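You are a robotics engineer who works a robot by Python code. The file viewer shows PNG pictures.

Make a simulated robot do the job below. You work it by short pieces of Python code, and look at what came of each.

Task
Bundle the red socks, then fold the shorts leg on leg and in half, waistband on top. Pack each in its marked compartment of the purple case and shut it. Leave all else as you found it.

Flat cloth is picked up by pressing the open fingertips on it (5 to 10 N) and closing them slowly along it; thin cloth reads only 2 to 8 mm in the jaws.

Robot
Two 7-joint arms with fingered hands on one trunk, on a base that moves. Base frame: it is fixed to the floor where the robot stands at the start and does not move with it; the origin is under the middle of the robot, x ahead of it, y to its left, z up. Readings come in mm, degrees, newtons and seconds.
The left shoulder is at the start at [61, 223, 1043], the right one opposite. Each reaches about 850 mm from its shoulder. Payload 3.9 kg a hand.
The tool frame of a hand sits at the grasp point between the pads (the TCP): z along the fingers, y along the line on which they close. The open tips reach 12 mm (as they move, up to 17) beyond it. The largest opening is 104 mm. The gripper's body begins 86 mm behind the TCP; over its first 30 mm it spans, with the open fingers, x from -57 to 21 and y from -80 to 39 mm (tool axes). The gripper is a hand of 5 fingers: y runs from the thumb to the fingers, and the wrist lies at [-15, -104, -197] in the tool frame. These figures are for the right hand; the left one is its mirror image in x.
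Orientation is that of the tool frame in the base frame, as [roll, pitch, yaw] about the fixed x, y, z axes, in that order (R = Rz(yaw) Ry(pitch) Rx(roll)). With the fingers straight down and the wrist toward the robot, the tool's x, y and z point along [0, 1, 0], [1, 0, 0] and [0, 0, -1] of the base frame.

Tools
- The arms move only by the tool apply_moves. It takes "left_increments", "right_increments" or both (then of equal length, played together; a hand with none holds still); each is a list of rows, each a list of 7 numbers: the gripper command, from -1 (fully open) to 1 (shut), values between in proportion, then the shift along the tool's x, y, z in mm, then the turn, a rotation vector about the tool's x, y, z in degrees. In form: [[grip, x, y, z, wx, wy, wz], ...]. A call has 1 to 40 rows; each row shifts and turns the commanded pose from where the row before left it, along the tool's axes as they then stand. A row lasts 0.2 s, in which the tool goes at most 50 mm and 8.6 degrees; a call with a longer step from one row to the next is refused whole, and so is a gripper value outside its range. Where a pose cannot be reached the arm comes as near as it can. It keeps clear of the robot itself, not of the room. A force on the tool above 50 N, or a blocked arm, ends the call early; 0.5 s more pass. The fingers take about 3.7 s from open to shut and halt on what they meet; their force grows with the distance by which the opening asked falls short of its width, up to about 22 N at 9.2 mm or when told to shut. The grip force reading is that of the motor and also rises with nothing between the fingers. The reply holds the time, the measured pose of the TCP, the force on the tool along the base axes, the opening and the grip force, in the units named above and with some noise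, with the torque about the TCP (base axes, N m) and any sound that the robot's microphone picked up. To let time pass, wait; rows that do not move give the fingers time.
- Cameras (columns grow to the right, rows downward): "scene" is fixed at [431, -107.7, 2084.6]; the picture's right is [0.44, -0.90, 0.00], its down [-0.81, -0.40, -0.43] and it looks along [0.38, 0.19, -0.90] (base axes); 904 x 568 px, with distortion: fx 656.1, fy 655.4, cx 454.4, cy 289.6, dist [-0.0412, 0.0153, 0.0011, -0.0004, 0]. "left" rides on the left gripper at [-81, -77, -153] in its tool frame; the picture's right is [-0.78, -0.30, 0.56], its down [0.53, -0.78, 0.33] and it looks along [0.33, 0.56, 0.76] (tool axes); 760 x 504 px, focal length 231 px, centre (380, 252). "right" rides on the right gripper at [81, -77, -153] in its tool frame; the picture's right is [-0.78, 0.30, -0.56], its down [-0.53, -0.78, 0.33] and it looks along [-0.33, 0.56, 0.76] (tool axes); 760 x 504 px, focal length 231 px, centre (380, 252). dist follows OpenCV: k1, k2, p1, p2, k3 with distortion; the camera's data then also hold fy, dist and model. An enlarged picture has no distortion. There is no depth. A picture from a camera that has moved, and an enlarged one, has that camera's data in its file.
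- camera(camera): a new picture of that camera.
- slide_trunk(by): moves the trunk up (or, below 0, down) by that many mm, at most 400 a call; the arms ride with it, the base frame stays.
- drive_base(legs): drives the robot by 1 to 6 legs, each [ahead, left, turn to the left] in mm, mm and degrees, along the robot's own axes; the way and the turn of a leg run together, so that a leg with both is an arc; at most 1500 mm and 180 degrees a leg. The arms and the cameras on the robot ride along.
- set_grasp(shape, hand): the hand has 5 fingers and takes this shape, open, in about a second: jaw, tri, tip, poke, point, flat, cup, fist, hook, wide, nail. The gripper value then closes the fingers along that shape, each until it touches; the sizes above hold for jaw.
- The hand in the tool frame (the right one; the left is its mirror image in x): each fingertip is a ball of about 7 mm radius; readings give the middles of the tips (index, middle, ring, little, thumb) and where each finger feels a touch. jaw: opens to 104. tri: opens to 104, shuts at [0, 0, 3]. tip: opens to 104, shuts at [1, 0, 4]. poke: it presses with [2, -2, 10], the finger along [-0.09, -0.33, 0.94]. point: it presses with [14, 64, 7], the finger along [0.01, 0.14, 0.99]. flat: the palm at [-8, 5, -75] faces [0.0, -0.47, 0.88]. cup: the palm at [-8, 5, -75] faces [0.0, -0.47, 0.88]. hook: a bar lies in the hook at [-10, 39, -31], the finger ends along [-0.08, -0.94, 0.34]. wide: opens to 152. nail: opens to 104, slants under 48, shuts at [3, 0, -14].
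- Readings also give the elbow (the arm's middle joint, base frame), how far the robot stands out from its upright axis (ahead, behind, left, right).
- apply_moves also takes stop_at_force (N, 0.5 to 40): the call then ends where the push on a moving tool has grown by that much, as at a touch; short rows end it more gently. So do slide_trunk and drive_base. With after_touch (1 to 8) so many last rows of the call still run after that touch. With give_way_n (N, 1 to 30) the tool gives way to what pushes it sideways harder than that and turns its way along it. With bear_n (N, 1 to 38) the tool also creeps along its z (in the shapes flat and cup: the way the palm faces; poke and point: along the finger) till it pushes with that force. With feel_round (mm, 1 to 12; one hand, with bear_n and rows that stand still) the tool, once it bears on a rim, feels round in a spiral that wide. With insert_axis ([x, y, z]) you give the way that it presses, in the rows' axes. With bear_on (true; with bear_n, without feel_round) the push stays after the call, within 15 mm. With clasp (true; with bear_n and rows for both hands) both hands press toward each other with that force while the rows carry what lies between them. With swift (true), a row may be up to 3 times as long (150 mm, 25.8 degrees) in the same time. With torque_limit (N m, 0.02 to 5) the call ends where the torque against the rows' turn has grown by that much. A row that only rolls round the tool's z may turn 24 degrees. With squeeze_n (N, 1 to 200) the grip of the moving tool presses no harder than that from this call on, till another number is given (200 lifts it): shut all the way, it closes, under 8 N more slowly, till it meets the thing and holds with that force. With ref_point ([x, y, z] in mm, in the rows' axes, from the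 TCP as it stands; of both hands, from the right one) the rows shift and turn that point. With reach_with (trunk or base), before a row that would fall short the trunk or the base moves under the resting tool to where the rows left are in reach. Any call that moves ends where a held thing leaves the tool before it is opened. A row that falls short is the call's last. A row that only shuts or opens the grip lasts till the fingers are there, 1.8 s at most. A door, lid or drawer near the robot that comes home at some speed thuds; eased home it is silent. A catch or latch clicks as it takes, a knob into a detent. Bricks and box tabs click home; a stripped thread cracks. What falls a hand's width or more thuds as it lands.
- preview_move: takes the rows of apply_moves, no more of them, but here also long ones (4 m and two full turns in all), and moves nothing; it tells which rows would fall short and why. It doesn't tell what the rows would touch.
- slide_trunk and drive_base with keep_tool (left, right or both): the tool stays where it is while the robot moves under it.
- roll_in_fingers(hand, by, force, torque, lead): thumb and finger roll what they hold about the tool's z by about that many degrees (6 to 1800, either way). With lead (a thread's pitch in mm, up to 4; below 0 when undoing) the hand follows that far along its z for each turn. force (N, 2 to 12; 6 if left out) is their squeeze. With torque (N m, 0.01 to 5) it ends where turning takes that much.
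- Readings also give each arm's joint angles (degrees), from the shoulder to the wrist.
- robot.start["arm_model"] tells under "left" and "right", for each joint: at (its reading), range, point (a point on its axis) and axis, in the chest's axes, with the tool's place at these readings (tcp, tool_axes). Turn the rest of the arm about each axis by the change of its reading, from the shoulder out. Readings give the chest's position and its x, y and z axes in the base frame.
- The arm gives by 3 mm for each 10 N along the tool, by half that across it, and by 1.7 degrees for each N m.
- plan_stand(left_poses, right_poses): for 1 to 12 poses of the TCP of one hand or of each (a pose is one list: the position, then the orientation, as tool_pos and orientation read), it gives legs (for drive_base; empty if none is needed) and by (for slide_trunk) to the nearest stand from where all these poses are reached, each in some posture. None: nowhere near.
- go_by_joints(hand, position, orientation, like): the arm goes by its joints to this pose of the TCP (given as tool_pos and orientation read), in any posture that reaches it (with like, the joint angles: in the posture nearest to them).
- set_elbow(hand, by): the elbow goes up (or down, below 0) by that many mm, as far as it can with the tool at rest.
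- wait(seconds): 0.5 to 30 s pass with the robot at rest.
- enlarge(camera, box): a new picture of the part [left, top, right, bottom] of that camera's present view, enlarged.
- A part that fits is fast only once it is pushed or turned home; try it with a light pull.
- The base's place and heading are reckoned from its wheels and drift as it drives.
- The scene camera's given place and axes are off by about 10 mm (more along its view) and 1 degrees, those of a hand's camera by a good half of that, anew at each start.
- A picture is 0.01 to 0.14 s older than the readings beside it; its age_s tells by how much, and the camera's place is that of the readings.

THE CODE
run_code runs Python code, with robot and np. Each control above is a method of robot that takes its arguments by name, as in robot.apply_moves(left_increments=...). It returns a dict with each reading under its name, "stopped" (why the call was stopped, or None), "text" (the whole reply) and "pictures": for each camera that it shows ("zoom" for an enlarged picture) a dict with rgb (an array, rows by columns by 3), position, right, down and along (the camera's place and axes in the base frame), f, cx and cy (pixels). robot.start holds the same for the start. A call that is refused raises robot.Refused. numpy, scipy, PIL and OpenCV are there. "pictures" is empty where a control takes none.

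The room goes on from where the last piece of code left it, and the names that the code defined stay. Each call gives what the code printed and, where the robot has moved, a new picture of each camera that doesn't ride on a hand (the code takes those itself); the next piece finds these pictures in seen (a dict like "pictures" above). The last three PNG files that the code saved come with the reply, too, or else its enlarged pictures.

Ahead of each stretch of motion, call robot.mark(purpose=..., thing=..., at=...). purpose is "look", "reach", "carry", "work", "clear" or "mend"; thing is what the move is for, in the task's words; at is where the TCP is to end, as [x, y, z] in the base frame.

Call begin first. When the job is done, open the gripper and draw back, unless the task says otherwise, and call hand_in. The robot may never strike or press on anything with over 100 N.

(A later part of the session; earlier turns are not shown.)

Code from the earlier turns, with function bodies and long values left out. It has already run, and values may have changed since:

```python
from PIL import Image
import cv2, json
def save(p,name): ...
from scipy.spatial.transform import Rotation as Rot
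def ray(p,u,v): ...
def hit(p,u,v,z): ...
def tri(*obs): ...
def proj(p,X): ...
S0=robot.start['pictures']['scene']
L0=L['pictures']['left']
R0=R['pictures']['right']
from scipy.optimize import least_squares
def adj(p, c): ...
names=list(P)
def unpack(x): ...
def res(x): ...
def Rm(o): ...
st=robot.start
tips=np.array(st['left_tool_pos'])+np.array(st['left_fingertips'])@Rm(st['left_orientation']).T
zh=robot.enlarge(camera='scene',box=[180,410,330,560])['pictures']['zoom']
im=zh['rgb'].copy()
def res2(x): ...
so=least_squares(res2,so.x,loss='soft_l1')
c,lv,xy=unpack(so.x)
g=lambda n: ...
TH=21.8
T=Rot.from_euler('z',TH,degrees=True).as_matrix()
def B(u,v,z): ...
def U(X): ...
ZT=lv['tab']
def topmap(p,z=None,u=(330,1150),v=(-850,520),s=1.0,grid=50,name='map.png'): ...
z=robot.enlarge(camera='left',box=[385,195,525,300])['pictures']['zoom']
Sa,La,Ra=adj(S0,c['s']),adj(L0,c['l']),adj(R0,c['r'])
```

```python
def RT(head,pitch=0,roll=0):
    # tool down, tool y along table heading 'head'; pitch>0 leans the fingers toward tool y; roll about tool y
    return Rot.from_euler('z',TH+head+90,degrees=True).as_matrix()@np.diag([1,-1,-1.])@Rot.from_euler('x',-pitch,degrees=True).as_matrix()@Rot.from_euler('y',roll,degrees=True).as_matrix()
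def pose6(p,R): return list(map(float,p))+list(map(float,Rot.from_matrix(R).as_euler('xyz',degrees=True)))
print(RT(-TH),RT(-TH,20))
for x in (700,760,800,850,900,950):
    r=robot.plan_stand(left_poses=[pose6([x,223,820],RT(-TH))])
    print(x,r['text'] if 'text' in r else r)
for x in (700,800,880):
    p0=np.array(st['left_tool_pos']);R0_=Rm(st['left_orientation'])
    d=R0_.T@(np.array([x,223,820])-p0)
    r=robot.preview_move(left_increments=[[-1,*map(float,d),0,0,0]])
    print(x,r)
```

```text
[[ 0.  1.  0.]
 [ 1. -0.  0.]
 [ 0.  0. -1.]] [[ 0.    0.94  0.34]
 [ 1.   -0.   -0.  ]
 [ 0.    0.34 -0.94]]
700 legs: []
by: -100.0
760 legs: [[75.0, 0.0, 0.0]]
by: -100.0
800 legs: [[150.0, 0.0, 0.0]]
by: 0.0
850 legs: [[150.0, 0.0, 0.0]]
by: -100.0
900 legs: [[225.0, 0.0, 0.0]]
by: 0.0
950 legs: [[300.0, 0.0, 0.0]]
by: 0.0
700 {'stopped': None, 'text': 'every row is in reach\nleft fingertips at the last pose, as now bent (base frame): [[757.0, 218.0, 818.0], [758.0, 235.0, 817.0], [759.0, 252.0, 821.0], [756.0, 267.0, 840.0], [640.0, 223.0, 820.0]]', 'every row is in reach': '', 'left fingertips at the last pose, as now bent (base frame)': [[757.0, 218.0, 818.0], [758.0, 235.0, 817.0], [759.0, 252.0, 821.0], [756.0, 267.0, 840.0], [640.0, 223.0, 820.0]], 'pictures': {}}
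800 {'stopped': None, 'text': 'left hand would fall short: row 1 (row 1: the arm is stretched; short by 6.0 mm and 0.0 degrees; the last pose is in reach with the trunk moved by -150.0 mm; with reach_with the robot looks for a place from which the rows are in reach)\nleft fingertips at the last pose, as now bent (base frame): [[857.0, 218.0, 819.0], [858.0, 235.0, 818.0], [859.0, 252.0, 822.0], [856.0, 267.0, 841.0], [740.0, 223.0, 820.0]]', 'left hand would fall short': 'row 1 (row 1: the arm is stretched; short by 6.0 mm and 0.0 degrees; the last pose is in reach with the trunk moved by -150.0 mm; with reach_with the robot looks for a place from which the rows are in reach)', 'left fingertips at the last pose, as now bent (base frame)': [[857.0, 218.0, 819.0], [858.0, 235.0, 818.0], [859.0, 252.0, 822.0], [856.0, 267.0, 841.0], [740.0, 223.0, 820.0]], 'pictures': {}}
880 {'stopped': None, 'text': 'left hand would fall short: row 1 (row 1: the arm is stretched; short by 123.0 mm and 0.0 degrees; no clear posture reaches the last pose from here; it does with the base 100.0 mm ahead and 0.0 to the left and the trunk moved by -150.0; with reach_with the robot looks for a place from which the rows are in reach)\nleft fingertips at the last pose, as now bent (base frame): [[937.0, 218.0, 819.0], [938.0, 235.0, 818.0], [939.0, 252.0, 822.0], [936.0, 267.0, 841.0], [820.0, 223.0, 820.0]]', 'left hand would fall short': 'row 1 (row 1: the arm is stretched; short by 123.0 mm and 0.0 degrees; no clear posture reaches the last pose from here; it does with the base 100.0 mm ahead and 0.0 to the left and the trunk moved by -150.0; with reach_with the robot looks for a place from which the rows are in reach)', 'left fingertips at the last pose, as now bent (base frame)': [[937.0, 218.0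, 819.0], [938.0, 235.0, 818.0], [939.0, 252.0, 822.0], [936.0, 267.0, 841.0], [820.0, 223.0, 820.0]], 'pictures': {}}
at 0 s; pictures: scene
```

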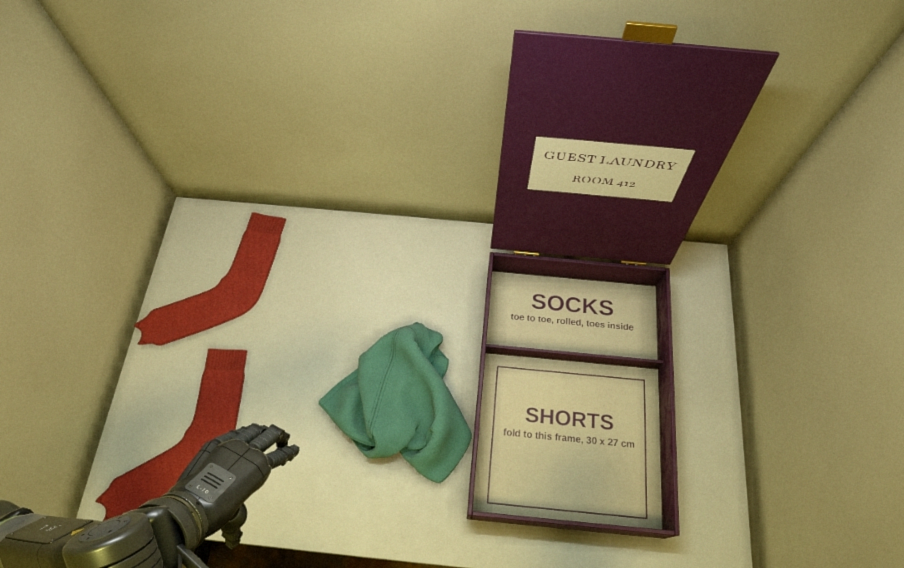

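```python
from scipy.spatial.transform import Slerp
from scipy.interpolate import PchipInterpolator
AM=robot.start['arm_model']
def fk(h,q):
    m=AM[h];R=np.eye(3);t=np.zeros(3);pts=[];axs=[]
    for i in range(7):
        a=np.array(m['axis'][i]);a=a/np.linalg.norm(a);p=np.array(m['point'][i])
        pts.append(R@p+t);axs.append(R@a)
        Ri=Rot.from_rotvec(a*np.radians(q[i]-m['at'][i])).as_matrix()
        t=R@(p-Ri@p)+t;R=R@Ri
    A=np.array(m['tool_axes']).T;Uu,_,Vt=np.linalg.svd(A)
    return R@np.array(m['tcp'])+t,R@(Uu@Vt),np.array(pts),np.array(axs)
def chest(r): 
    A=np.array(r['chest axes']).T;Uu,_,Vt=np.linalg.svd(A)
    return np.array(r['chest position'],float),Uu@Vt
def ik(h,q,p,R,ch,it=40):
    q=np.array(q,float);pc=ch[1].T@(p-ch[0]);Rc=ch[1].T@R;rg=np.array(AM[h]['range'])
    for _ in range(it):
        t,Rr,pts,axs=fk(h,q)
        e=np.r_[pc-t,300*Rot.from_matrix(Rc@Rr.T).as_rotvec()]
        if np.linalg.norm(e)<.3:break
        J=np.vstack([np.cross(axs,t-pts).T,300*axs.T])
        dq=np.degrees(J.T@np.linalg.solve(J@J.T+100*np.eye(6),e));dq*=min(1,10/np.abs(dq).max())
        q=np.clip(q+dq,rg[:,0]+1,rg[:,1]-1)
    return q,np.linalg.norm(e),pts@ch[1].T+ch[0]
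cur=robot.start
def pose(h,r=None):
    r=r or cur
    return np.array(r[h+'_tool_pos'],float),Rm(r[h+'_orientation'])
def path(p0,R0,g0,wps,v=40,w=7.5,n=None,ease=True):
    """smooth path through waypoints (p,R,g); returns list of (p,R,g) per row"""
    W=[(np.array(p0,float),R0,g0)]+[(np.array(p,float),R,g) for p,R,g in wps]
    d=[max(np.linalg.norm(b[0]-a[0])/v,np.degrees(Rot.from_matrix(a[1].T@b[1]).magnitude())/w,abs(b[2]-a[2])/.11*.5,1e-3) for a,b in zip(W,W[1:])]
    s=np.r_[0,np.cumsum(d)]
    Pi=PchipInterpolator(s,np.array([x[0] for x in W]));Ri=Slerp(s,Rot.from_matrix([x[1] for x in W]))
    N=n or int(np.ceil(s[-1]+(2 if ease else 0)))
    while True:
        vel=np.ones(N)
        if ease and N>=5: vel[[0,-1]]=.35;vel[[1,-2]]=.75
        ts=np.minimum(np.cumsum(vel)/vel.sum()*s[-1],s[-1])
        out=[(Pi(t),Ri(t).as_matrix(),float(np.interp(t,s,[x[2] for x in W]))) for t in ts]
        rr=np.array(rows(W[0][0],R0,out))
        if np.linalg.norm(rr[:,1:4],axis=1).max()<49.5 and np.linalg.norm(rr[:,4:],axis=1).max()<8.5: return out
        N+=1
def rows(p,R,pl):
    o=[]
    for p1,R1,g in pl:
        o.append([float(np.clip(g,-1,1)),*map(float,R.T@(p1-p)),*map(float,np.degrees(Rot.from_matrix(R.T@R1).as_rotvec()))]);p,R=p1,R1
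    return o
def sim(h,pl,q=None,ch=None,every=3):
    q=cur[h+'_joint angles'] if q is None else q;ch=ch or chest(cur)
    for i,(p,R,g) in enumerate(pl):
        q,e,pts=ik(h,q,p,R,ch)
        if i%every==0 or i==len(pl)-1: print(i,'tcp',U(p).round(),'elb',U(pts[3]).round(),'wr',U(pts[5]).round(),q.round(),round(e,1))
    return q
def G(w): return 1-2*w/104.
np.set_printoptions(precision=1)
pl=path(*pose('left'),-1,[(B(690,200,980),RT(0),G(55)),(B(718,238,860),RT(3),G(48))])
sim('left',pl)
print(robot.preview_move(left_increments=rows(*pose('left'),pl))['text'])
```

```text
0 tcp [ 448.  -25. 1283.] elb [ 339.  263. 1291.] wr [ 356.   26. 1480.] [ 158.   30.  -87.   79.  105. -106.   52.] 0.0
3 tcp [ 526.   41. 1225.] elb [ 362.  319. 1243.] wr [ 430.   84. 1423.] [ 152.   43.  -92.   86.   98. -102.   48.] 0.0
6 tcp [ 597.  104. 1150.] elb [ 370.  364. 1191.] wr [ 497.  138. 1348.] [146.  54. -97.  90.  90. -95.  45.] 0.0
9 tcp [ 652.  158. 1065.] elb [ 369.  395. 1145.] wr [ 550.  182. 1262.] [ 138.   62. -101.   92.   82.  -86.   44.] 0.0
12 tcp [692. 203. 973.] elb [ 365.  413. 1108.] wr [ 588.  218. 1171.] [ 130.   68. -106.   92.   75.  -75.   46.] 0.0
15 tcp [716. 235. 873.] elb [ 364.  420. 1080.] wr [ 611.  245. 1071.] [ 120.   71. -111.   89.   69.  -62.   49.] 0.0
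16 tcp [718. 238. 860.] elb [ 365.  421. 1076.] wr [ 613.  248. 1057.] [ 119.   71. -112.   89.   69.  -60.   50.] 0.3
every row is in reach
left fingertips at the last pose, as now bent (base frame): [[633.0, 507.0, 859.0], [626.0, 523.0, 858.0], [620.0, 539.0, 862.0], [611.0, 551.0, 881.0], [524.0, 463.0, 859.0]]
at 0 s; pictures: scene
```

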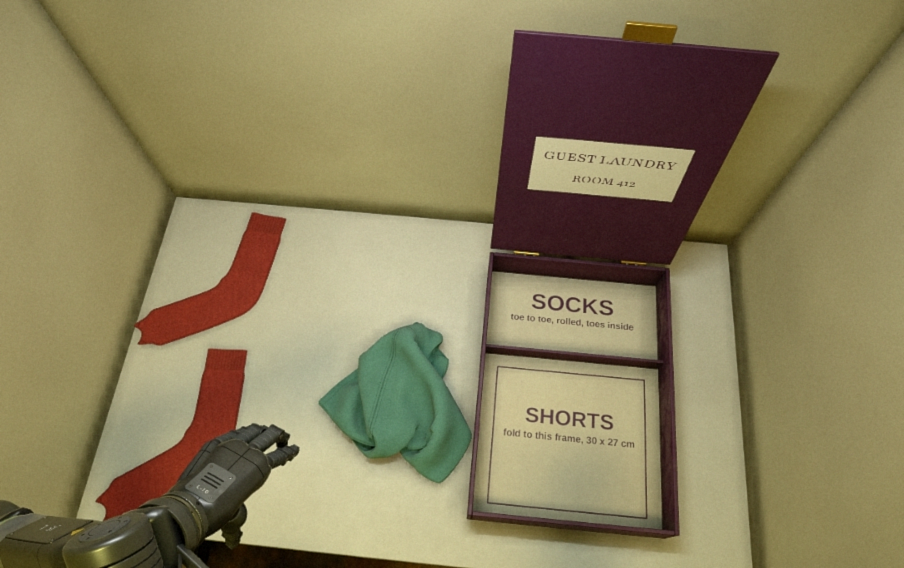

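```python
CMD={}
def show(r,hs=('left','right')):
    print('t',r['time_s'],'stopped',r['stopped'],'base',U([*r['robot x, y, heading'][:2],0])[:2],round(r['robot x, y, heading'][2]-TH,1),'chest z',r['chest position'][2])
    for h in hs:
        p,R=pose(h,r);Rt=T.T@R
        print(h,'tcp',U(p),'z',Rt[:,2].round(2).tolist(),'y',Rt[:,1].round(2).tolist(),'F',U(r[h+'_contact_force']),'w',r[h+'_gripper_width'],'gf',r[h+'_finger_force'],'elb',U(r[h+'_elbow']).round(),'q',np.round(r[h+'_joint angles']))
    for l in r['text'].split('\n'):
        k=l.split(':')[0]
        if not any(s in k for s in('time_s','tool_pos','orientation','contact_force','wrist_torque','gripper_width','finger_force','shape','fingertips','joint angles','elbow','trunk travel','robot x','stands out','chest')): print('  >',l)
def upd(r,hs=('left','right'),quiet=False):
    global cur
    cur=r
    if not quiet: show(r,hs)
    return r
GR={'left':-1.,'right':-1.}
def mark(purpose,thing,p): robot.mark(purpose=purpose,thing=thing,at=[float(x) for x in p])
def play(left=None,right=None,start=None,quiet=False,**kw):
    a={};hs=[]
    for h,pl in(('left',left),('right',right)):
        if pl is not None:
            p,R=(start or {}).get(h) or pose(h)
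            a[h+'_increments']=rows(p,R,pl);GR[h]=pl[-1][2];hs.append(h)
    return upd(robot.apply_moves(**a,**kw),hs,quiet)
def go(h,wps,v=40,w=7.5,n=None,**kw):
    return play(**{h:path(*pose(h),GR[h],wps,v,w,n)},**kw)
def drive_to(u,v,head=None,**kw):
    x,y,a=cur['robot x, y, heading'];d=B(u,v,0)[:2]-[x,y];da=0 if head is None else head+TH-a
    am=np.radians(a+da/2);k=1 if abs(da)<1e-3 else np.radians(da/2)/np.sin(np.radians(da/2))
    leg=[float(k*(d[0]*np.cos(am)+d[1]*np.sin(am))),float(k*(-d[0]*np.sin(am)+d[1]*np.cos(am))),float(da)]
    return upd(robot.drive_base(legs=[leg],**kw))
def cam(n,box=None):
    p=robot.camera(camera=n)['pictures'][n] if box is None else robot.enlarge(camera=n,box=[int(b) for b in box])['pictures']['zoom']
    return adj(p,c[n[0]])
mark('reach','near red sock',B(718,238,830))
drive_to(50,-140)
go('left',[(B(690,205,960),RT(0),G(50))])
pL=cam('left');save(pL,'z1.png')
topmap(pL,z=ZT+4,u=(380,900),v=(0,500),s=1.6,name='z2.png');
```

```text
t 1.9 stopped None base [  46.2 -141.6] -21.9 chest z 1049.5
left tcp [ 483.  -180.9 1288.6] z [-0.0, 0.0, -1.0] y [0.93, -0.37, -0.01] F [-0.3  0.1 -0.1] w 103.7 gf 0.1 elb [ 381.  110. 1297.] q [ 159.   28.  -87.   77.  106. -107.   52.]
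right tcp [ 365.8 -536.1 1298.6] z [-0.0, 0.0, -1.0] y [0.93, -0.37, -0.0] F [ 0.2 -0.3  0.1] w 103.7 gf 0.0 elb [  72. -595. 1278.] q [ 161.   38.  -94.   72.  -75.  106. -144.]
t 5.6 stopped None base [  46.1 -141.6] -21.9 chest z 1049.5
left tcp [689.8 207.8 959.6] z [-0.0, -0.01, -1.0] y [1.0, -0.0, -0.0] F [-0.1 -0.1 -0.1] w 49.9 gf 0.2 elb [ 326.  337. 1050.] q [ 132.   90. -101.   96.   76.  -78.   27.]
  > left joints allow a turn about the tool's z of: [110.0, -130.0]
at 6 s; pictures: scene, z1.png, z2.png
```

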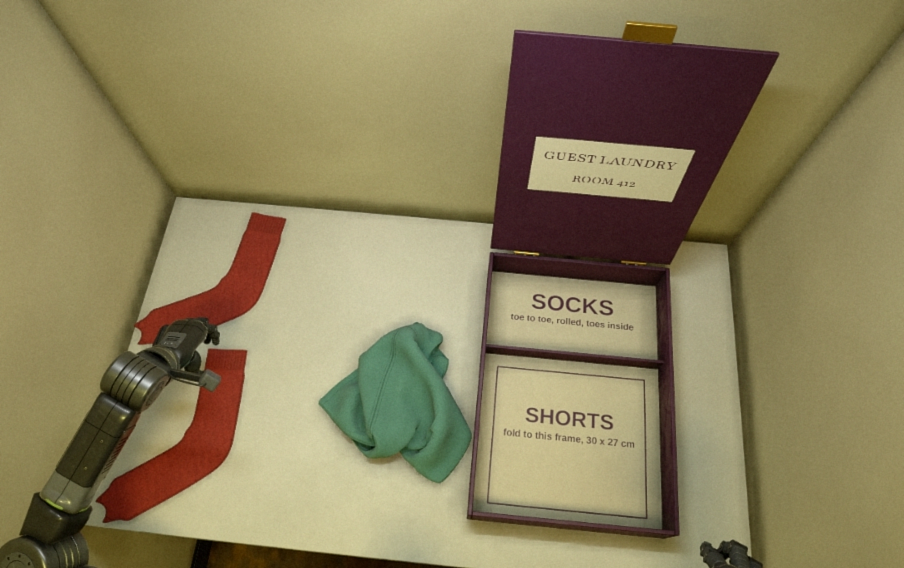

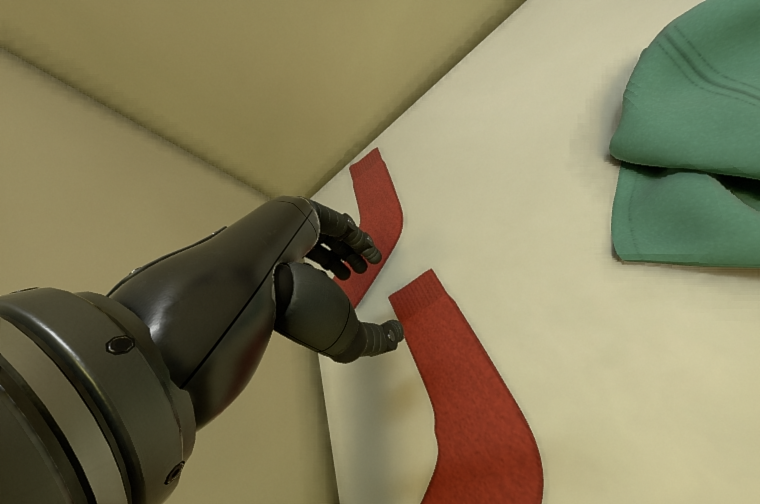

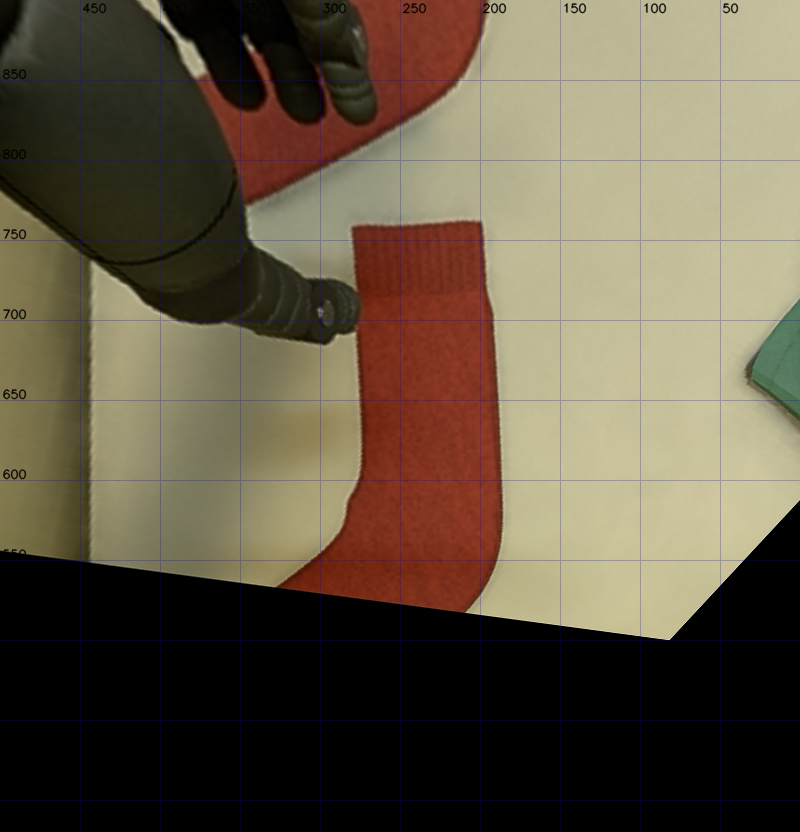

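```python
def line(h,d,n,g=None):
    p,R=pose(h);g=GR[h] if g is None else g
    return [(p+np.array(d,float)*(i+1)/n,R,g) for i in range(n)]
def tipsU(h):
    p,R=pose(h);return U(p+np.array(cur[h+'_fingertips'])@R.T)
go('left',[(B(719,239,855),RT(2),G(50))])
print(cur['left_fingertips'])
play(left=line('left',[0,0,-50],12),stop_at_force=4)
print(tipsU('left'))
pL=cam('left',[250,200,500,420]);save(pL,'z1.png')
```

```text
t 7.6 stopped None base [  46.1 -141.6] -21.9 chest z 1049.5
left tcp [718.7 239.3 856.8] z [-0.0, 0.0, -1.0] y [1.0, 0.03, -0.0] F [-0.1  0.4 -0.3] w 49.9 gf 0.0 elb [ 323.  339. 1043.] q [ 120.   91. -107.   90.   74.  -59.   27.]
  > left joints allow a turn about the tool's z of: [90.0, -140.0]
[[-6.6, 31.8, 4.1], [11.0, 31.4, 4.0], [26.9, 33.2, -0.8], [43.3, 34.7, -11.9], [0.5, -32.6, 3.1]]
t 10.8 stopped stopped in row 12 (left hand): the force on the tool changed by as much as was asked; the commanded pose now lies on the row's line, as far along as the tool got base [  46.1 -141.6] -21.9 chest z 1049.5
left tcp [719.2 239.5 813.4] z [-0.0, 0.0, -1.0] y [1.0, 0.03, 0.0] F [-0.1  0.7  1.2] w 49.6 gf 0.0 elb [ 325.  339. 1041.] q [ 114.   90. -109.   89.   72.  -51.   30.]
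  > left joints allow a turn about the tool's z of: [90.0, -150.0]
  > stopped in row 12 (left hand): the force on the tool changed by as much as was asked; the commanded pose now lies on the row's line, as far along as the tool got
[[751.2 234.  809.3]
 [750.2 251.6 809.4]
 [751.5 267.5 814.2]
 [752.4 284.  825.4]
 [686.6 239.  810.3]]
at 11 s; pictures: scene, z1.png
```

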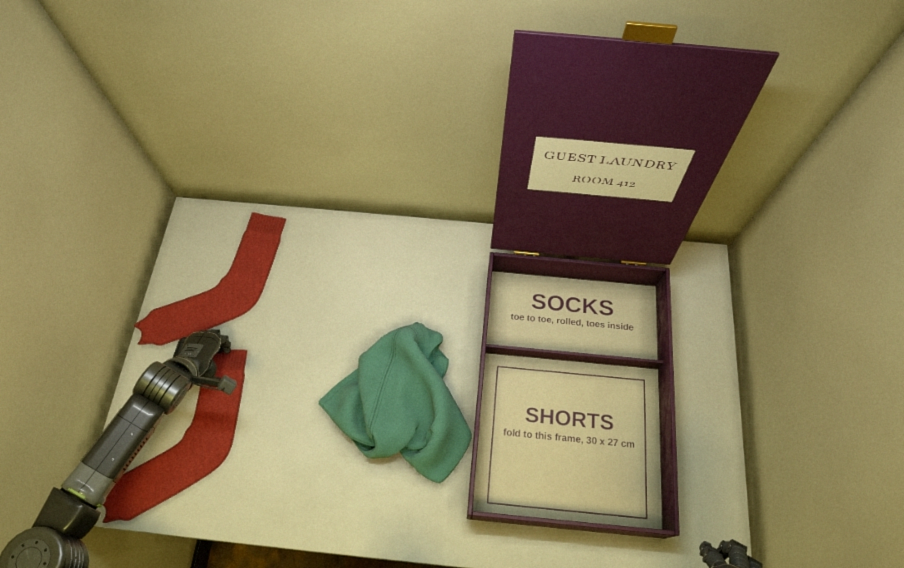

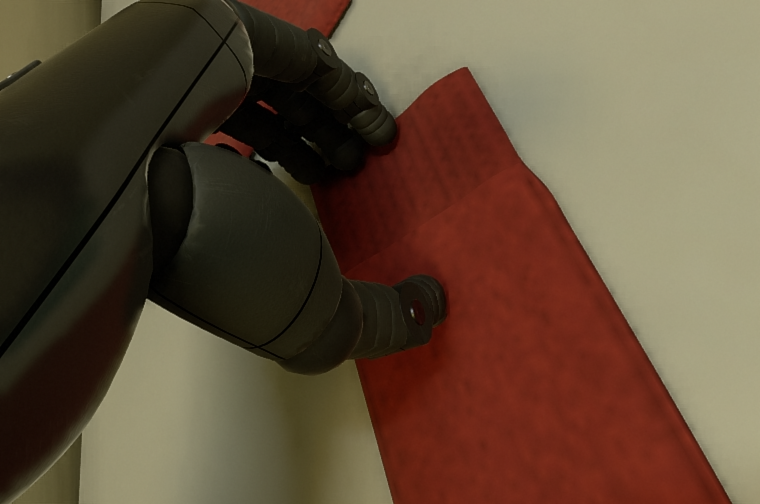

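```python
ZT=800.
def pinch(h,n=8,bear=6,pre=2,**kw):
    p,R=pose(h);g0=GR[h]
    pl=[(p,R,g0)]*pre+[(p,R,g0+(1-g0)*(i+1)/n) for i in range(n)]+[(p,R,1.)]
    return play(**{h:pl},bear_n=bear,**kw)
mark('reach','near red sock',pose('left')[0])
pinch('left')
print(tipsU('left'))
pL=cam('left',[250,200,500,420]);save(pL,'z1.png')
mark('carry','near red sock',B(700,243,880))
go('left',[(B(712,240,840),RT(2),1),(B(695,243,890),RT(2),1)],v=18)
pL=cam('left');save(pL,'z2.png')
```

```text
t 15.1 stopped None base [  46.1 -141.6] -21.9 chest z 1049.6
left tcp [719.  238.7 812.2] z [0.01, 0.0, -1.0] y [1.0, 0.03, 0.01] F [-0.1  1.7  7.2] w 10.6 gf 22.1 elb [ 325.  339. 1041.] q [ 114.   90. -109.   89.   72.  -50.   30.]
  > left_mean force: [-0.03, 0.35, 5.46]
  > right_mean force: [0.06, 0.0, 0.14]
  > left joints allow a turn about the tool's z of: [90.0, -150.0]
[[732.4 232.7 808.7]
 [730.6 249.8 809.4]
 [726.3 266.4 811.9]
 [728.3 281.6 824.1]
 [715.8 236.7 812.6]]
t 16.9 stopped None base [  46.1 -141.6] -21.9 chest z 1049.5
left tcp [695.1 243.7 886.5] z [-0.01, 0.0, -1.0] y [1.0, 0.03, -0.01] F [ 0.   0.1 -0.1] w 6.4 gf 22.1 elb [ 305.  346. 1039.] q [118.  94. -99.  94.  74. -66.  26.]
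  > left joints allow a turn about the tool's z of: [110.0, -150.0]
at 17 s; pictures: scene, z1.png, z2.png
```

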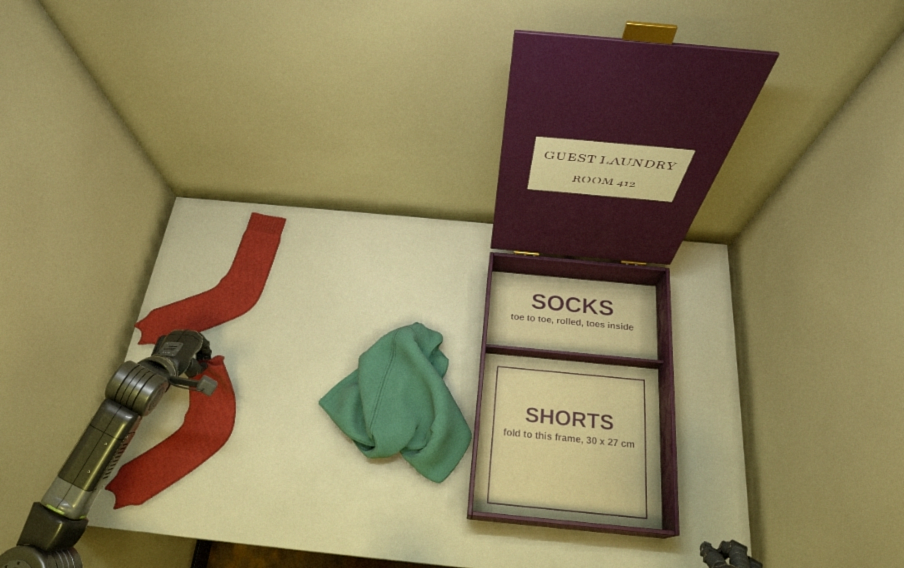

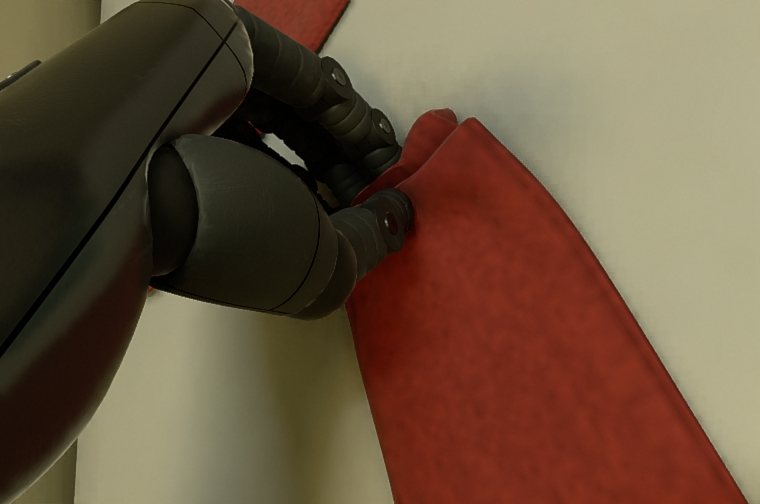

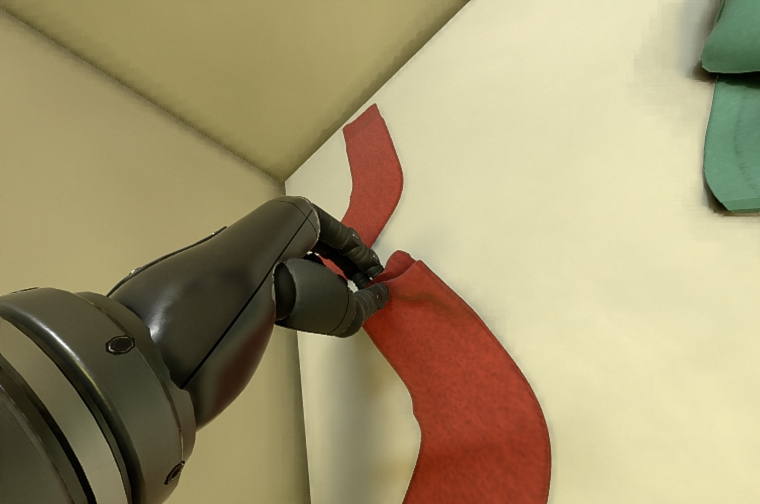

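```python
mark('carry','near red sock',B(480,90,1190))
pl=path(*pose('left'),1,[(B(620,235,1030),RT(6),1),(B(540,170,1150),RT(18),1),(B(480,90,1190),RT(26),1)],v=30)
sim('left',pl,every=5);print(robot.preview_move(left_increments=rows(*pose('left'),pl))['text'][:300])
play(left=pl)
pL=cam('left');save(pL,'z1.png')
pS=cam('scene',[60,330,380,568]);save(pS,'z2.png')
```

```text
0 tcp [691. 245. 896.] elb [ 304.  349. 1038.] wr [ 587.  255. 1094.] [119.  94. -98.  94.  74. -68.  26.] 0.1
5 tcp [ 628.  238. 1015.] elb [ 299.  351. 1039.] wr [ 523.  243. 1212.] [129.  95. -84. 102.  75. -93.  29.] 0.0
10 tcp [ 559.  189. 1129.] elb [ 338.  329. 1092.] wr [ 453.  176. 1327.] [ 157.   83.  -92.  106.   78. -114.   46.] 35.0
15 tcp [ 486.   99. 1188.] elb [ 350.  289. 1184.] wr [ 416.   54. 1363.] [ 169.   65. -105.  110.   97. -114.   78.] 87.2
16 tcp [ 480.   90. 1190.] elb [ 351.  284. 1191.] wr [ 413.   43. 1364.] [ 169.   64. -105.  110.   99. -114.   80.] 89.8
every row is in reach
left fingertips at the last pose, as now bent (base frame): [[424.0, 267.0, 1184.0], [411.0, 276.0, 1184.0], [395.0, 282.0, 1188.0], [385.0, 293.0, 1200.0], [410.0, 257.0, 1188.0]]
t 23.2 stopped None base [  46.1 -141.6] -21.9 chest z 1049.6
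left tcp [ 478.7   89.3 1188.8] z [0.0, -0.0, -1.0] y [0.9, 0.44, 0.0] F [0.  0.3 0. ] w 6.1 gf 22.2 elb [ 212.  280. 1266.] q [  31.  133.   25.  110.  112. -101.   72.]
  > left joints allow a turn about the tool's z of: [150.0, -40.0]
at 24 s; pictures: scene, z1.png, z2.png
```

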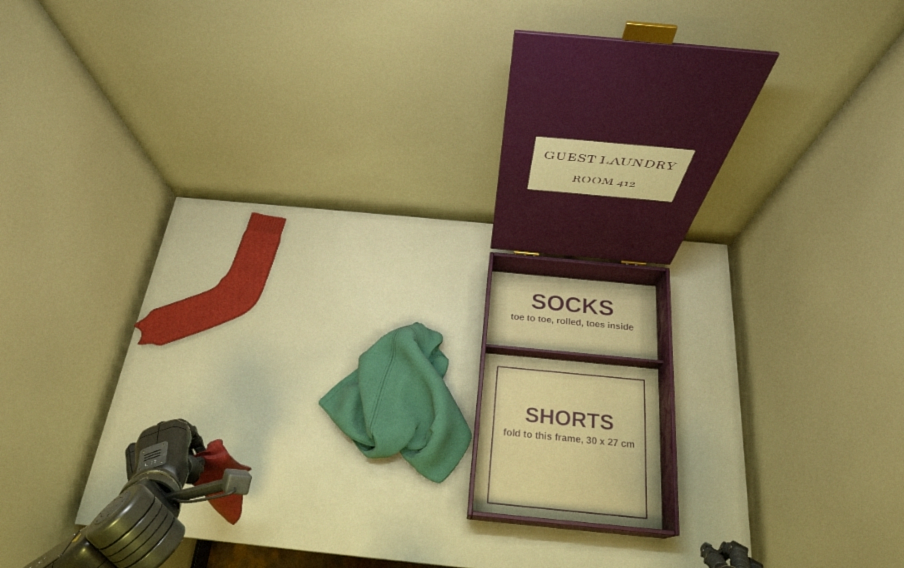

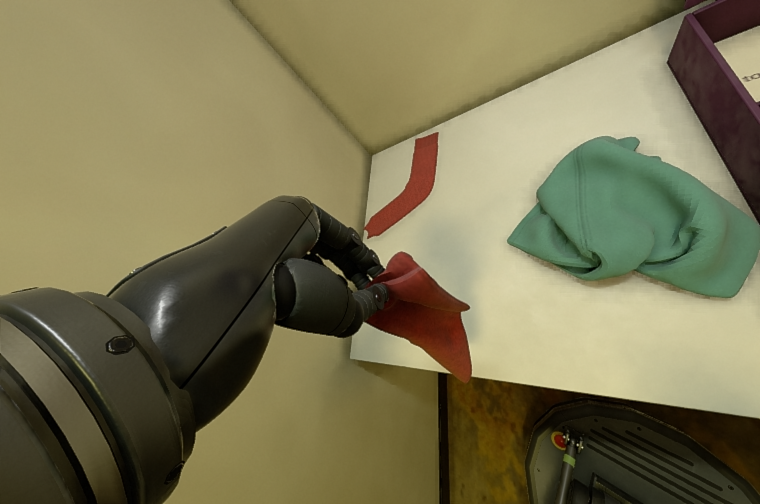

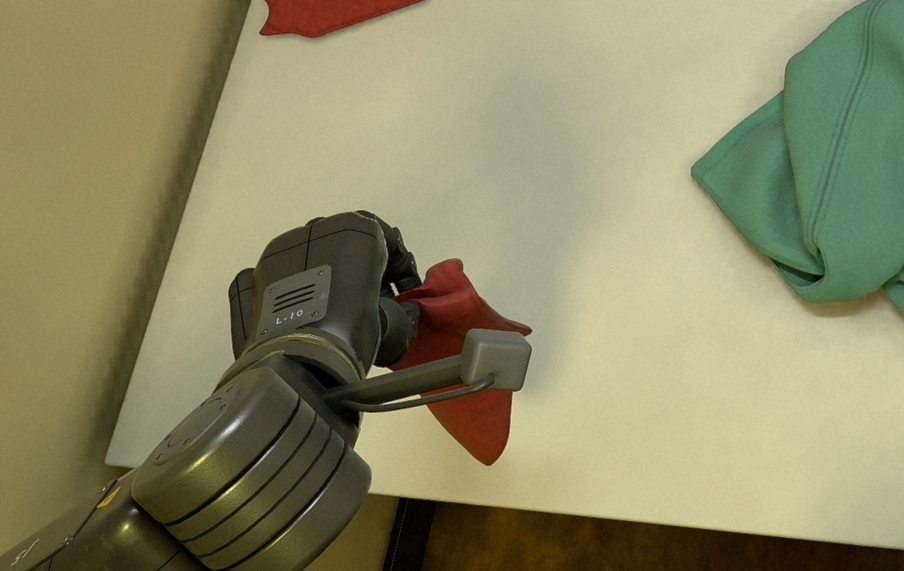

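```python
for n,a,b in(('P1',(531,331),(470,308)),('P2',(490,464),(468,382)),('cuffcorner',(458,260),(401,252))):
    X,e=tri((pS,*a),(pL,*b));print(n,U(X),e)
z=cam('left',[350,235,520,395]);save(z,'z1.png')
z=cam('scene',[150,425,300,535]);save(z,'z2.png')
z=cam('right');save(z,'z3.png')
```

```text
P1 [504.9  86.2 952.9] [1.6 1.6]
P2 [ 410.    66.2 1050.9] [2.5 2.5]
cuffcorner [ 504.    59.3 1214.6] [5.4 5.4]
at 28 s; pictures: z1.png, z2.png, z3.png
```

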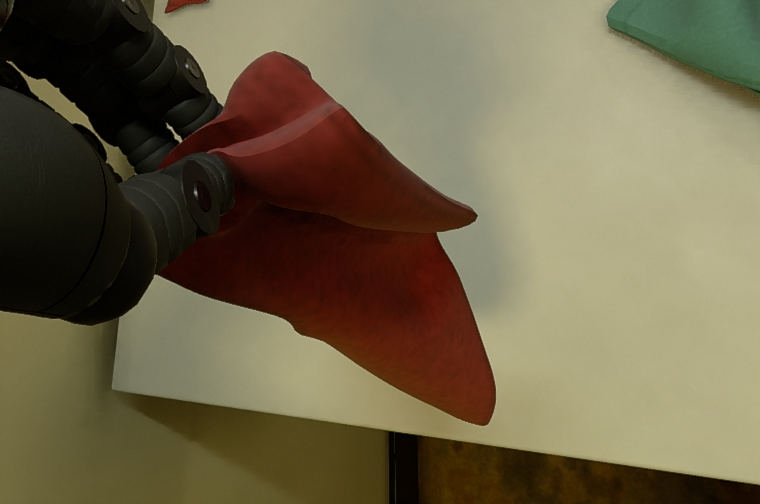

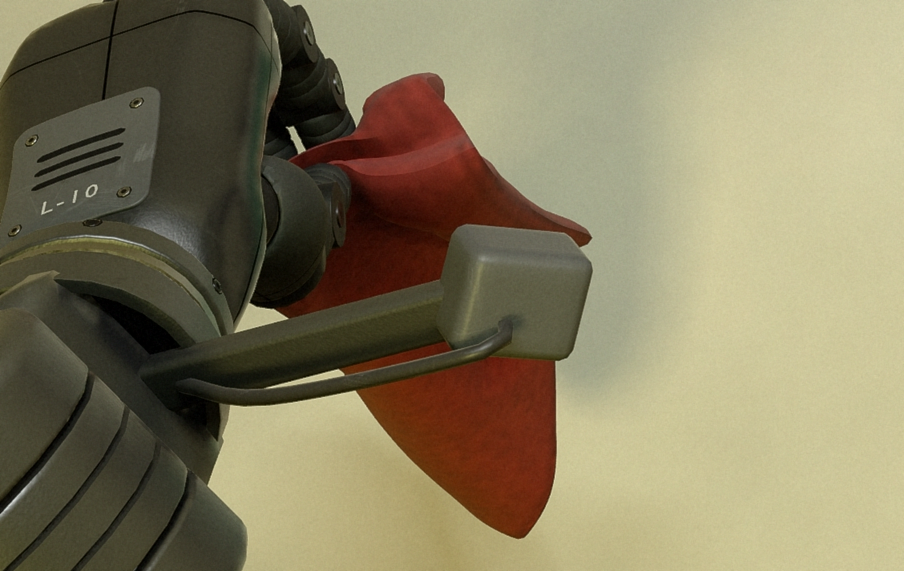

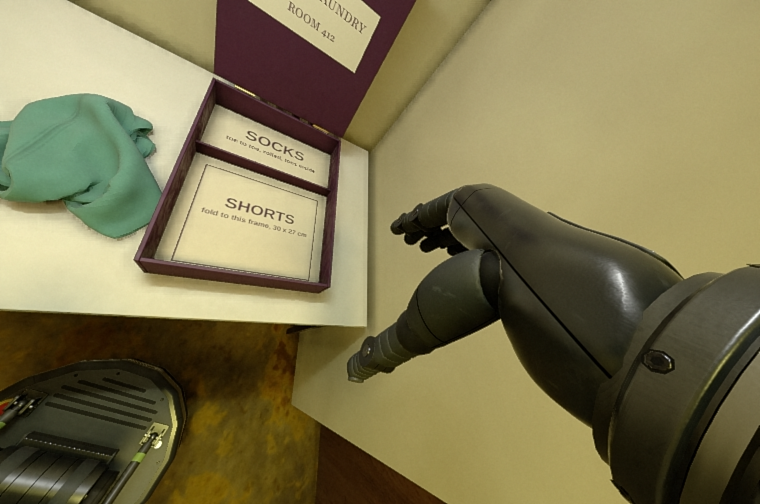

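```python
z=cam('left',[350,235,520,395]);save(z,'z1.png')
z2=cam('scene',[150,425,300,535]);save(z2,'z2.png')
pt=pose('left')[0]
for n,a,b in(('P1',(476,215),(591,240)),('P2',(487,425),(521,538)),('bump',(297,330),None)):
    for zz in (1050,1000,950,900,850,820):
        X=hit(z,*a,zz);print(n,U(X),round(np.linalg.norm(X-pt)),U(hit(z2,*b,zz)) if b else '')
```

```text
P1 [ 494.2   66.5 1050. ] 142 [ 490.9   55.8 1050. ]
P1 [ 502.9   79.6 1000. ] 191 [ 497.2   71.4 1000. ]
P1 [511.6  92.8 950. ] 241 [503.5  87.  950. ]
P1 [520.4 106.  900. ] 292 [509.8 102.5 900. ]
P1 [529.1 119.1 850. ] 344 [516.  118.1 850. ]
P1 [534.3 127.  820. ] 375 [519.8 127.4 820. ]
P2 [ 421.3   66.9 1050. ] 152 [ 405.5   57.1 1050. ]
P2 [ 417.6   80.2 1000. ] 199 [ 407.6   72.8 1000. ]
P2 [413.8  93.5 950. ] 247 [409.8  88.4 950. ]
P2 [410.1 106.7 900. ] 297 [411.9 104.  900. ]
P2 [406.3 120.  850. ] 348 [414.1 119.7 850. ]
P2 [404.  127.9 820. ] 378 [415.4 129.  820. ]
bump [ 448.3  142.4 1050. ] 152 
bump [ 449.1  168.6 1000. ] 207 
bump [450.  194.8 950. ] 263 
bump [450.8 220.9 900. ] 319 
bump [451.6 247.1 850. ] 375 
bump [452.2 262.8 820. ] 408
at 28 s; pictures: z1.png, z2.png
```

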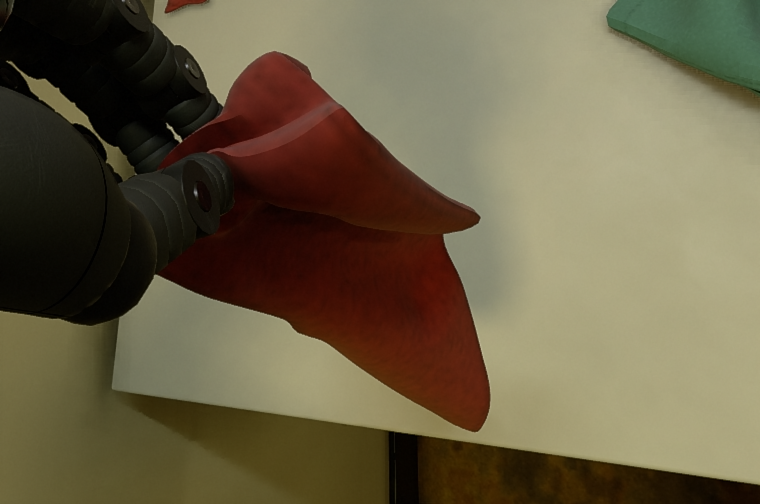

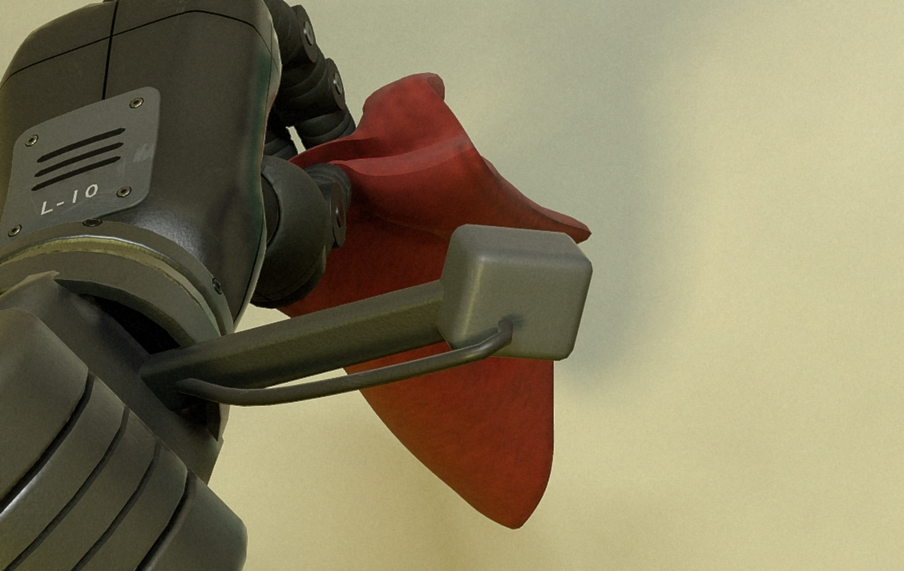

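```python
mark('carry','near red sock',B(570,165,1075))
go('left',[(B(482,135,1180),RT(10),1),(B(505,150,1145),RT(10),1),(B(570,165,1075),RT(14),1)],v=16,w=3)
pL=cam('left');save(pL,'z1.png')
pS=cam('scene',[60,330,380,568]);save(pS,'z2.png')
```

```text
t 32.1 stopped None base [  46.1 -141.6] -21.9 chest z 1050.1
left tcp [ 571.   165.4 1074.5] z [0.0, -0.0, -1.0] y [0.97, 0.24, 0.0] F [-0.4  0.5 -0.1] w 6.1 gf 21.8 elb [ 268.  343. 1141.] q [ 42. 108.   2. 114.  89. -93.  53.]
  > left joints allow a turn about the tool's z of: [90.0, -120.0]
at 33 s; pictures: scene, z1.png, z2.png
```

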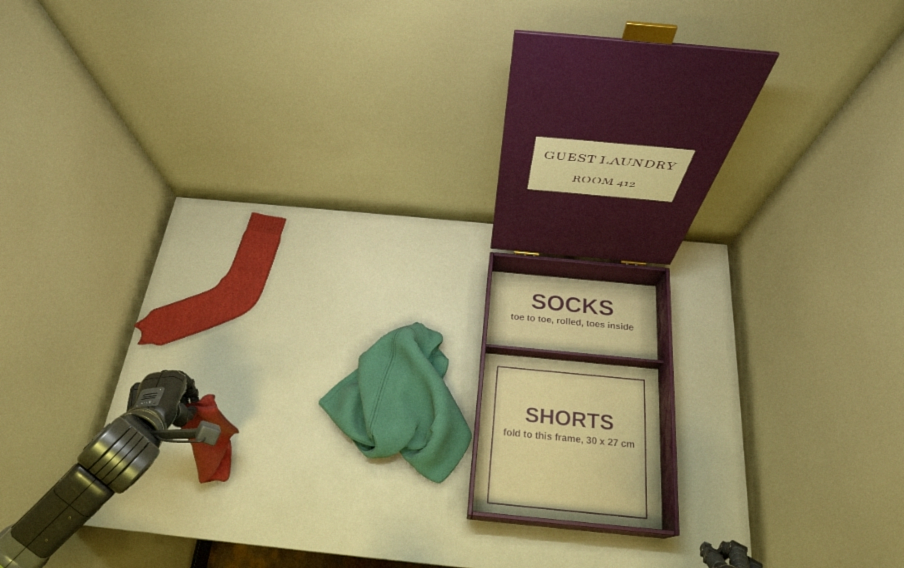

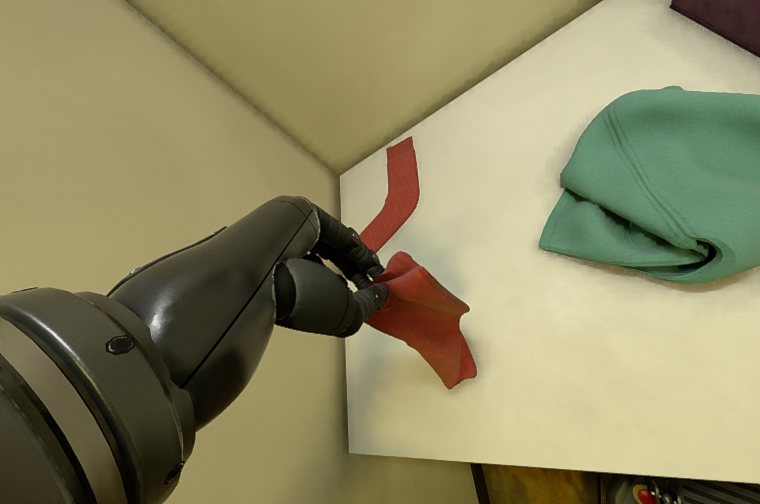

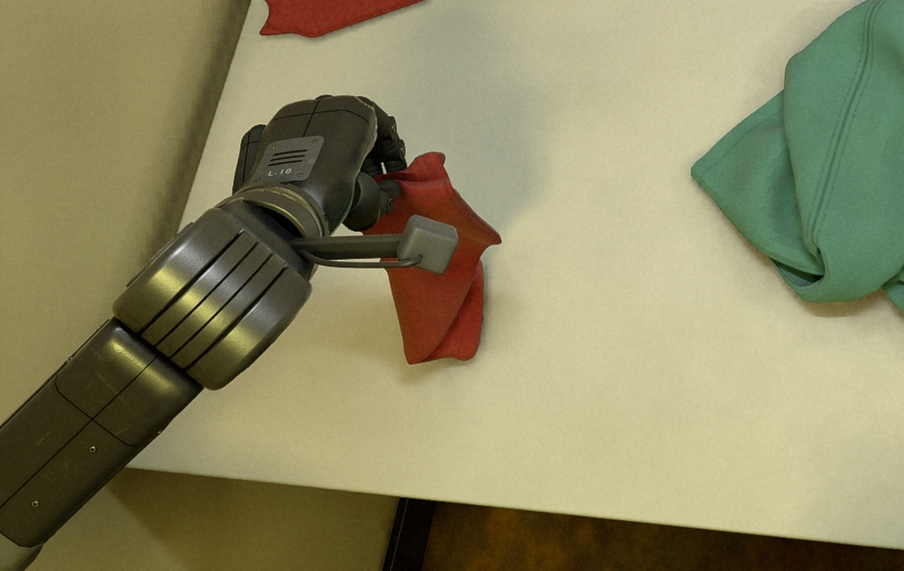

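```python
z=cam('left',[390,270,520,400]);save(z,'z1.png')
z2=cam('scene',[160,390,290,495]);save(z2,'z2.png')
print(U(hit(pS,410,363,815)),U(hit(pS,475,358,805)),U(hit(pS,484,270,803)))
X,e=tri((pS,409,363),(pL,449,389));print(U(X),e)
X,e=tri((pS,501,241),(pL,470,310));print(U(X),e)
X,e=tri((pS,474,359),(pL,476,376));print(U(X),e)
```

```text
[490.2 220.1 815. ] [500.1 173.  805. ] [570.  183.1 803. ]
[486.9 212.8 845.7] [3.5 3.5]
[581.4 147.8 881.9] [0.9 0.9]
[499.4 185.  783.9] [4.4 4.4]
at 33 s; pictures: z1.png, z2.png
```

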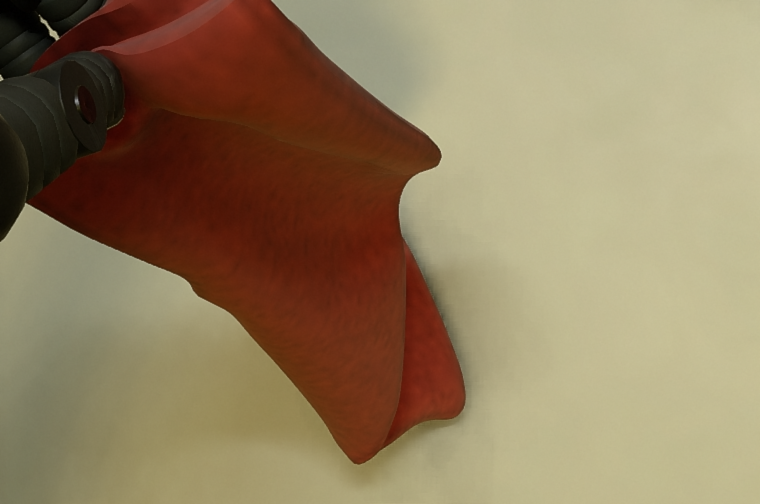

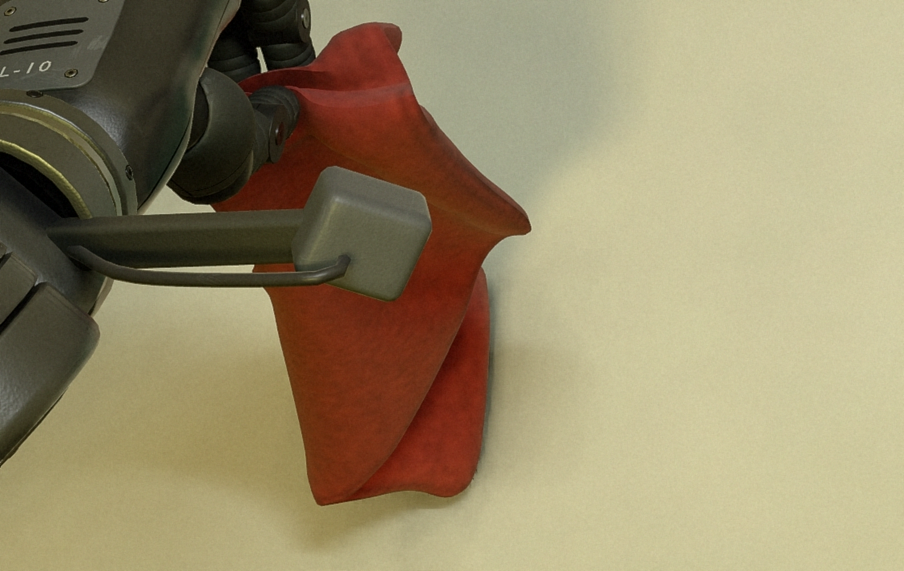

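```python
pl=path(*pose('right'),-1,[(B(480,-380,1130),RT(25),-.5),(B(540,-190,960),RT(65),G(55))])
sim('right',pl,every=5);print(robot.preview_move(right_increments=rows(*pose('right'),pl))['text'][:300])
mark('look','red sock',pl[-1][0])
play(right=pl)
pR=cam('right');save(pR,'z1.png')
uv=proj(pR,B(540,190,900))[0];print(uv)
z=cam('right',[max(0,uv[0]-120),uv[1]-100,max(0,uv[0]-120)+260,uv[1]+100]);save(z,'z2.png')
```

```text
0 tcp [ 373. -525. 1291.] elb [  75. -597. 1275.] wr [ 270. -505. 1488.] [ 160.   38.  -94.   74.  -74.  104. -145.] 0.0
5 tcp [ 462. -417. 1167.] elb [ 145. -613. 1226.] wr [ 365. -458. 1364.] [ 141.   36.  -88.   88.  -69.   81. -158.] 0.0
10 tcp [ 517. -281. 1038.] elb [ 269. -571. 1112.] wr [ 456. -367. 1236.] [ 111.   19.  -70.   89.  -82.   77. -171.] 22.1
14 tcp [ 540. -190.  960.] elb [ 323. -493. 1037.] wr [ 512. -290. 1159.] [  97.    3.  -64.   79.  -90.   78. -171.] 115.6
right hand would fall short: row 11, 12, 13, 14, 15 (row 11: joint 7 at its end (1 is at the shoulder); short by 13.0 mm and 2.0 degrees; another posture of the arm reaches the last pose; with reach_with the robot looks for a place from which the rows are in reach)
right fingertips at the last pose,
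t 36.1 stopped None base [  46.1 -141.6] -21.9 chest z 1048.8
right tcp [ 513.1 -291.5 1048.1] z [-0.0, 0.0, -1.0] y [0.72, 0.7, -0.0] F [ 0.   0.  -0.1] w 65.9 gf 0.0 elb [ 279. -569. 1084.] q [ 106.   18.  -60.   90.  -89.   85. -172.]
  > right hand out of reach, approached as far as the arm can: row 11 (row 11: joint 7 at its end (1 is at the shoulder); short by 13.0 mm and 2.0 degrees)
  > right joints allow a turn about the tool's z of: [140.0, 0.0]
[240.4  29.9]
Traceback (most recent call last):
  File "code18", line 8, in <module>
    z=cam('right',[max(0,uv[0]-120),uv[1]-100,max(0,uv[0]-120)+260,uv[1]+100]);save(z,'z2.png')
  File "code10", line 33, in cam
    p=robot.camera(camera=n)['pictures'][n] if box is None else robot.enlarge(camera=n,box=[int(b) for b in box])['pictures']['zoom']
                                                                ~~~~~~~~~~~~~^^^^^^^^^^^^^^^^^^^^^^^^^^^^^^^^^^^^
Refused: -70 is not a number from 0 to 504
at 36 s; pictures: scene, z1.png
```

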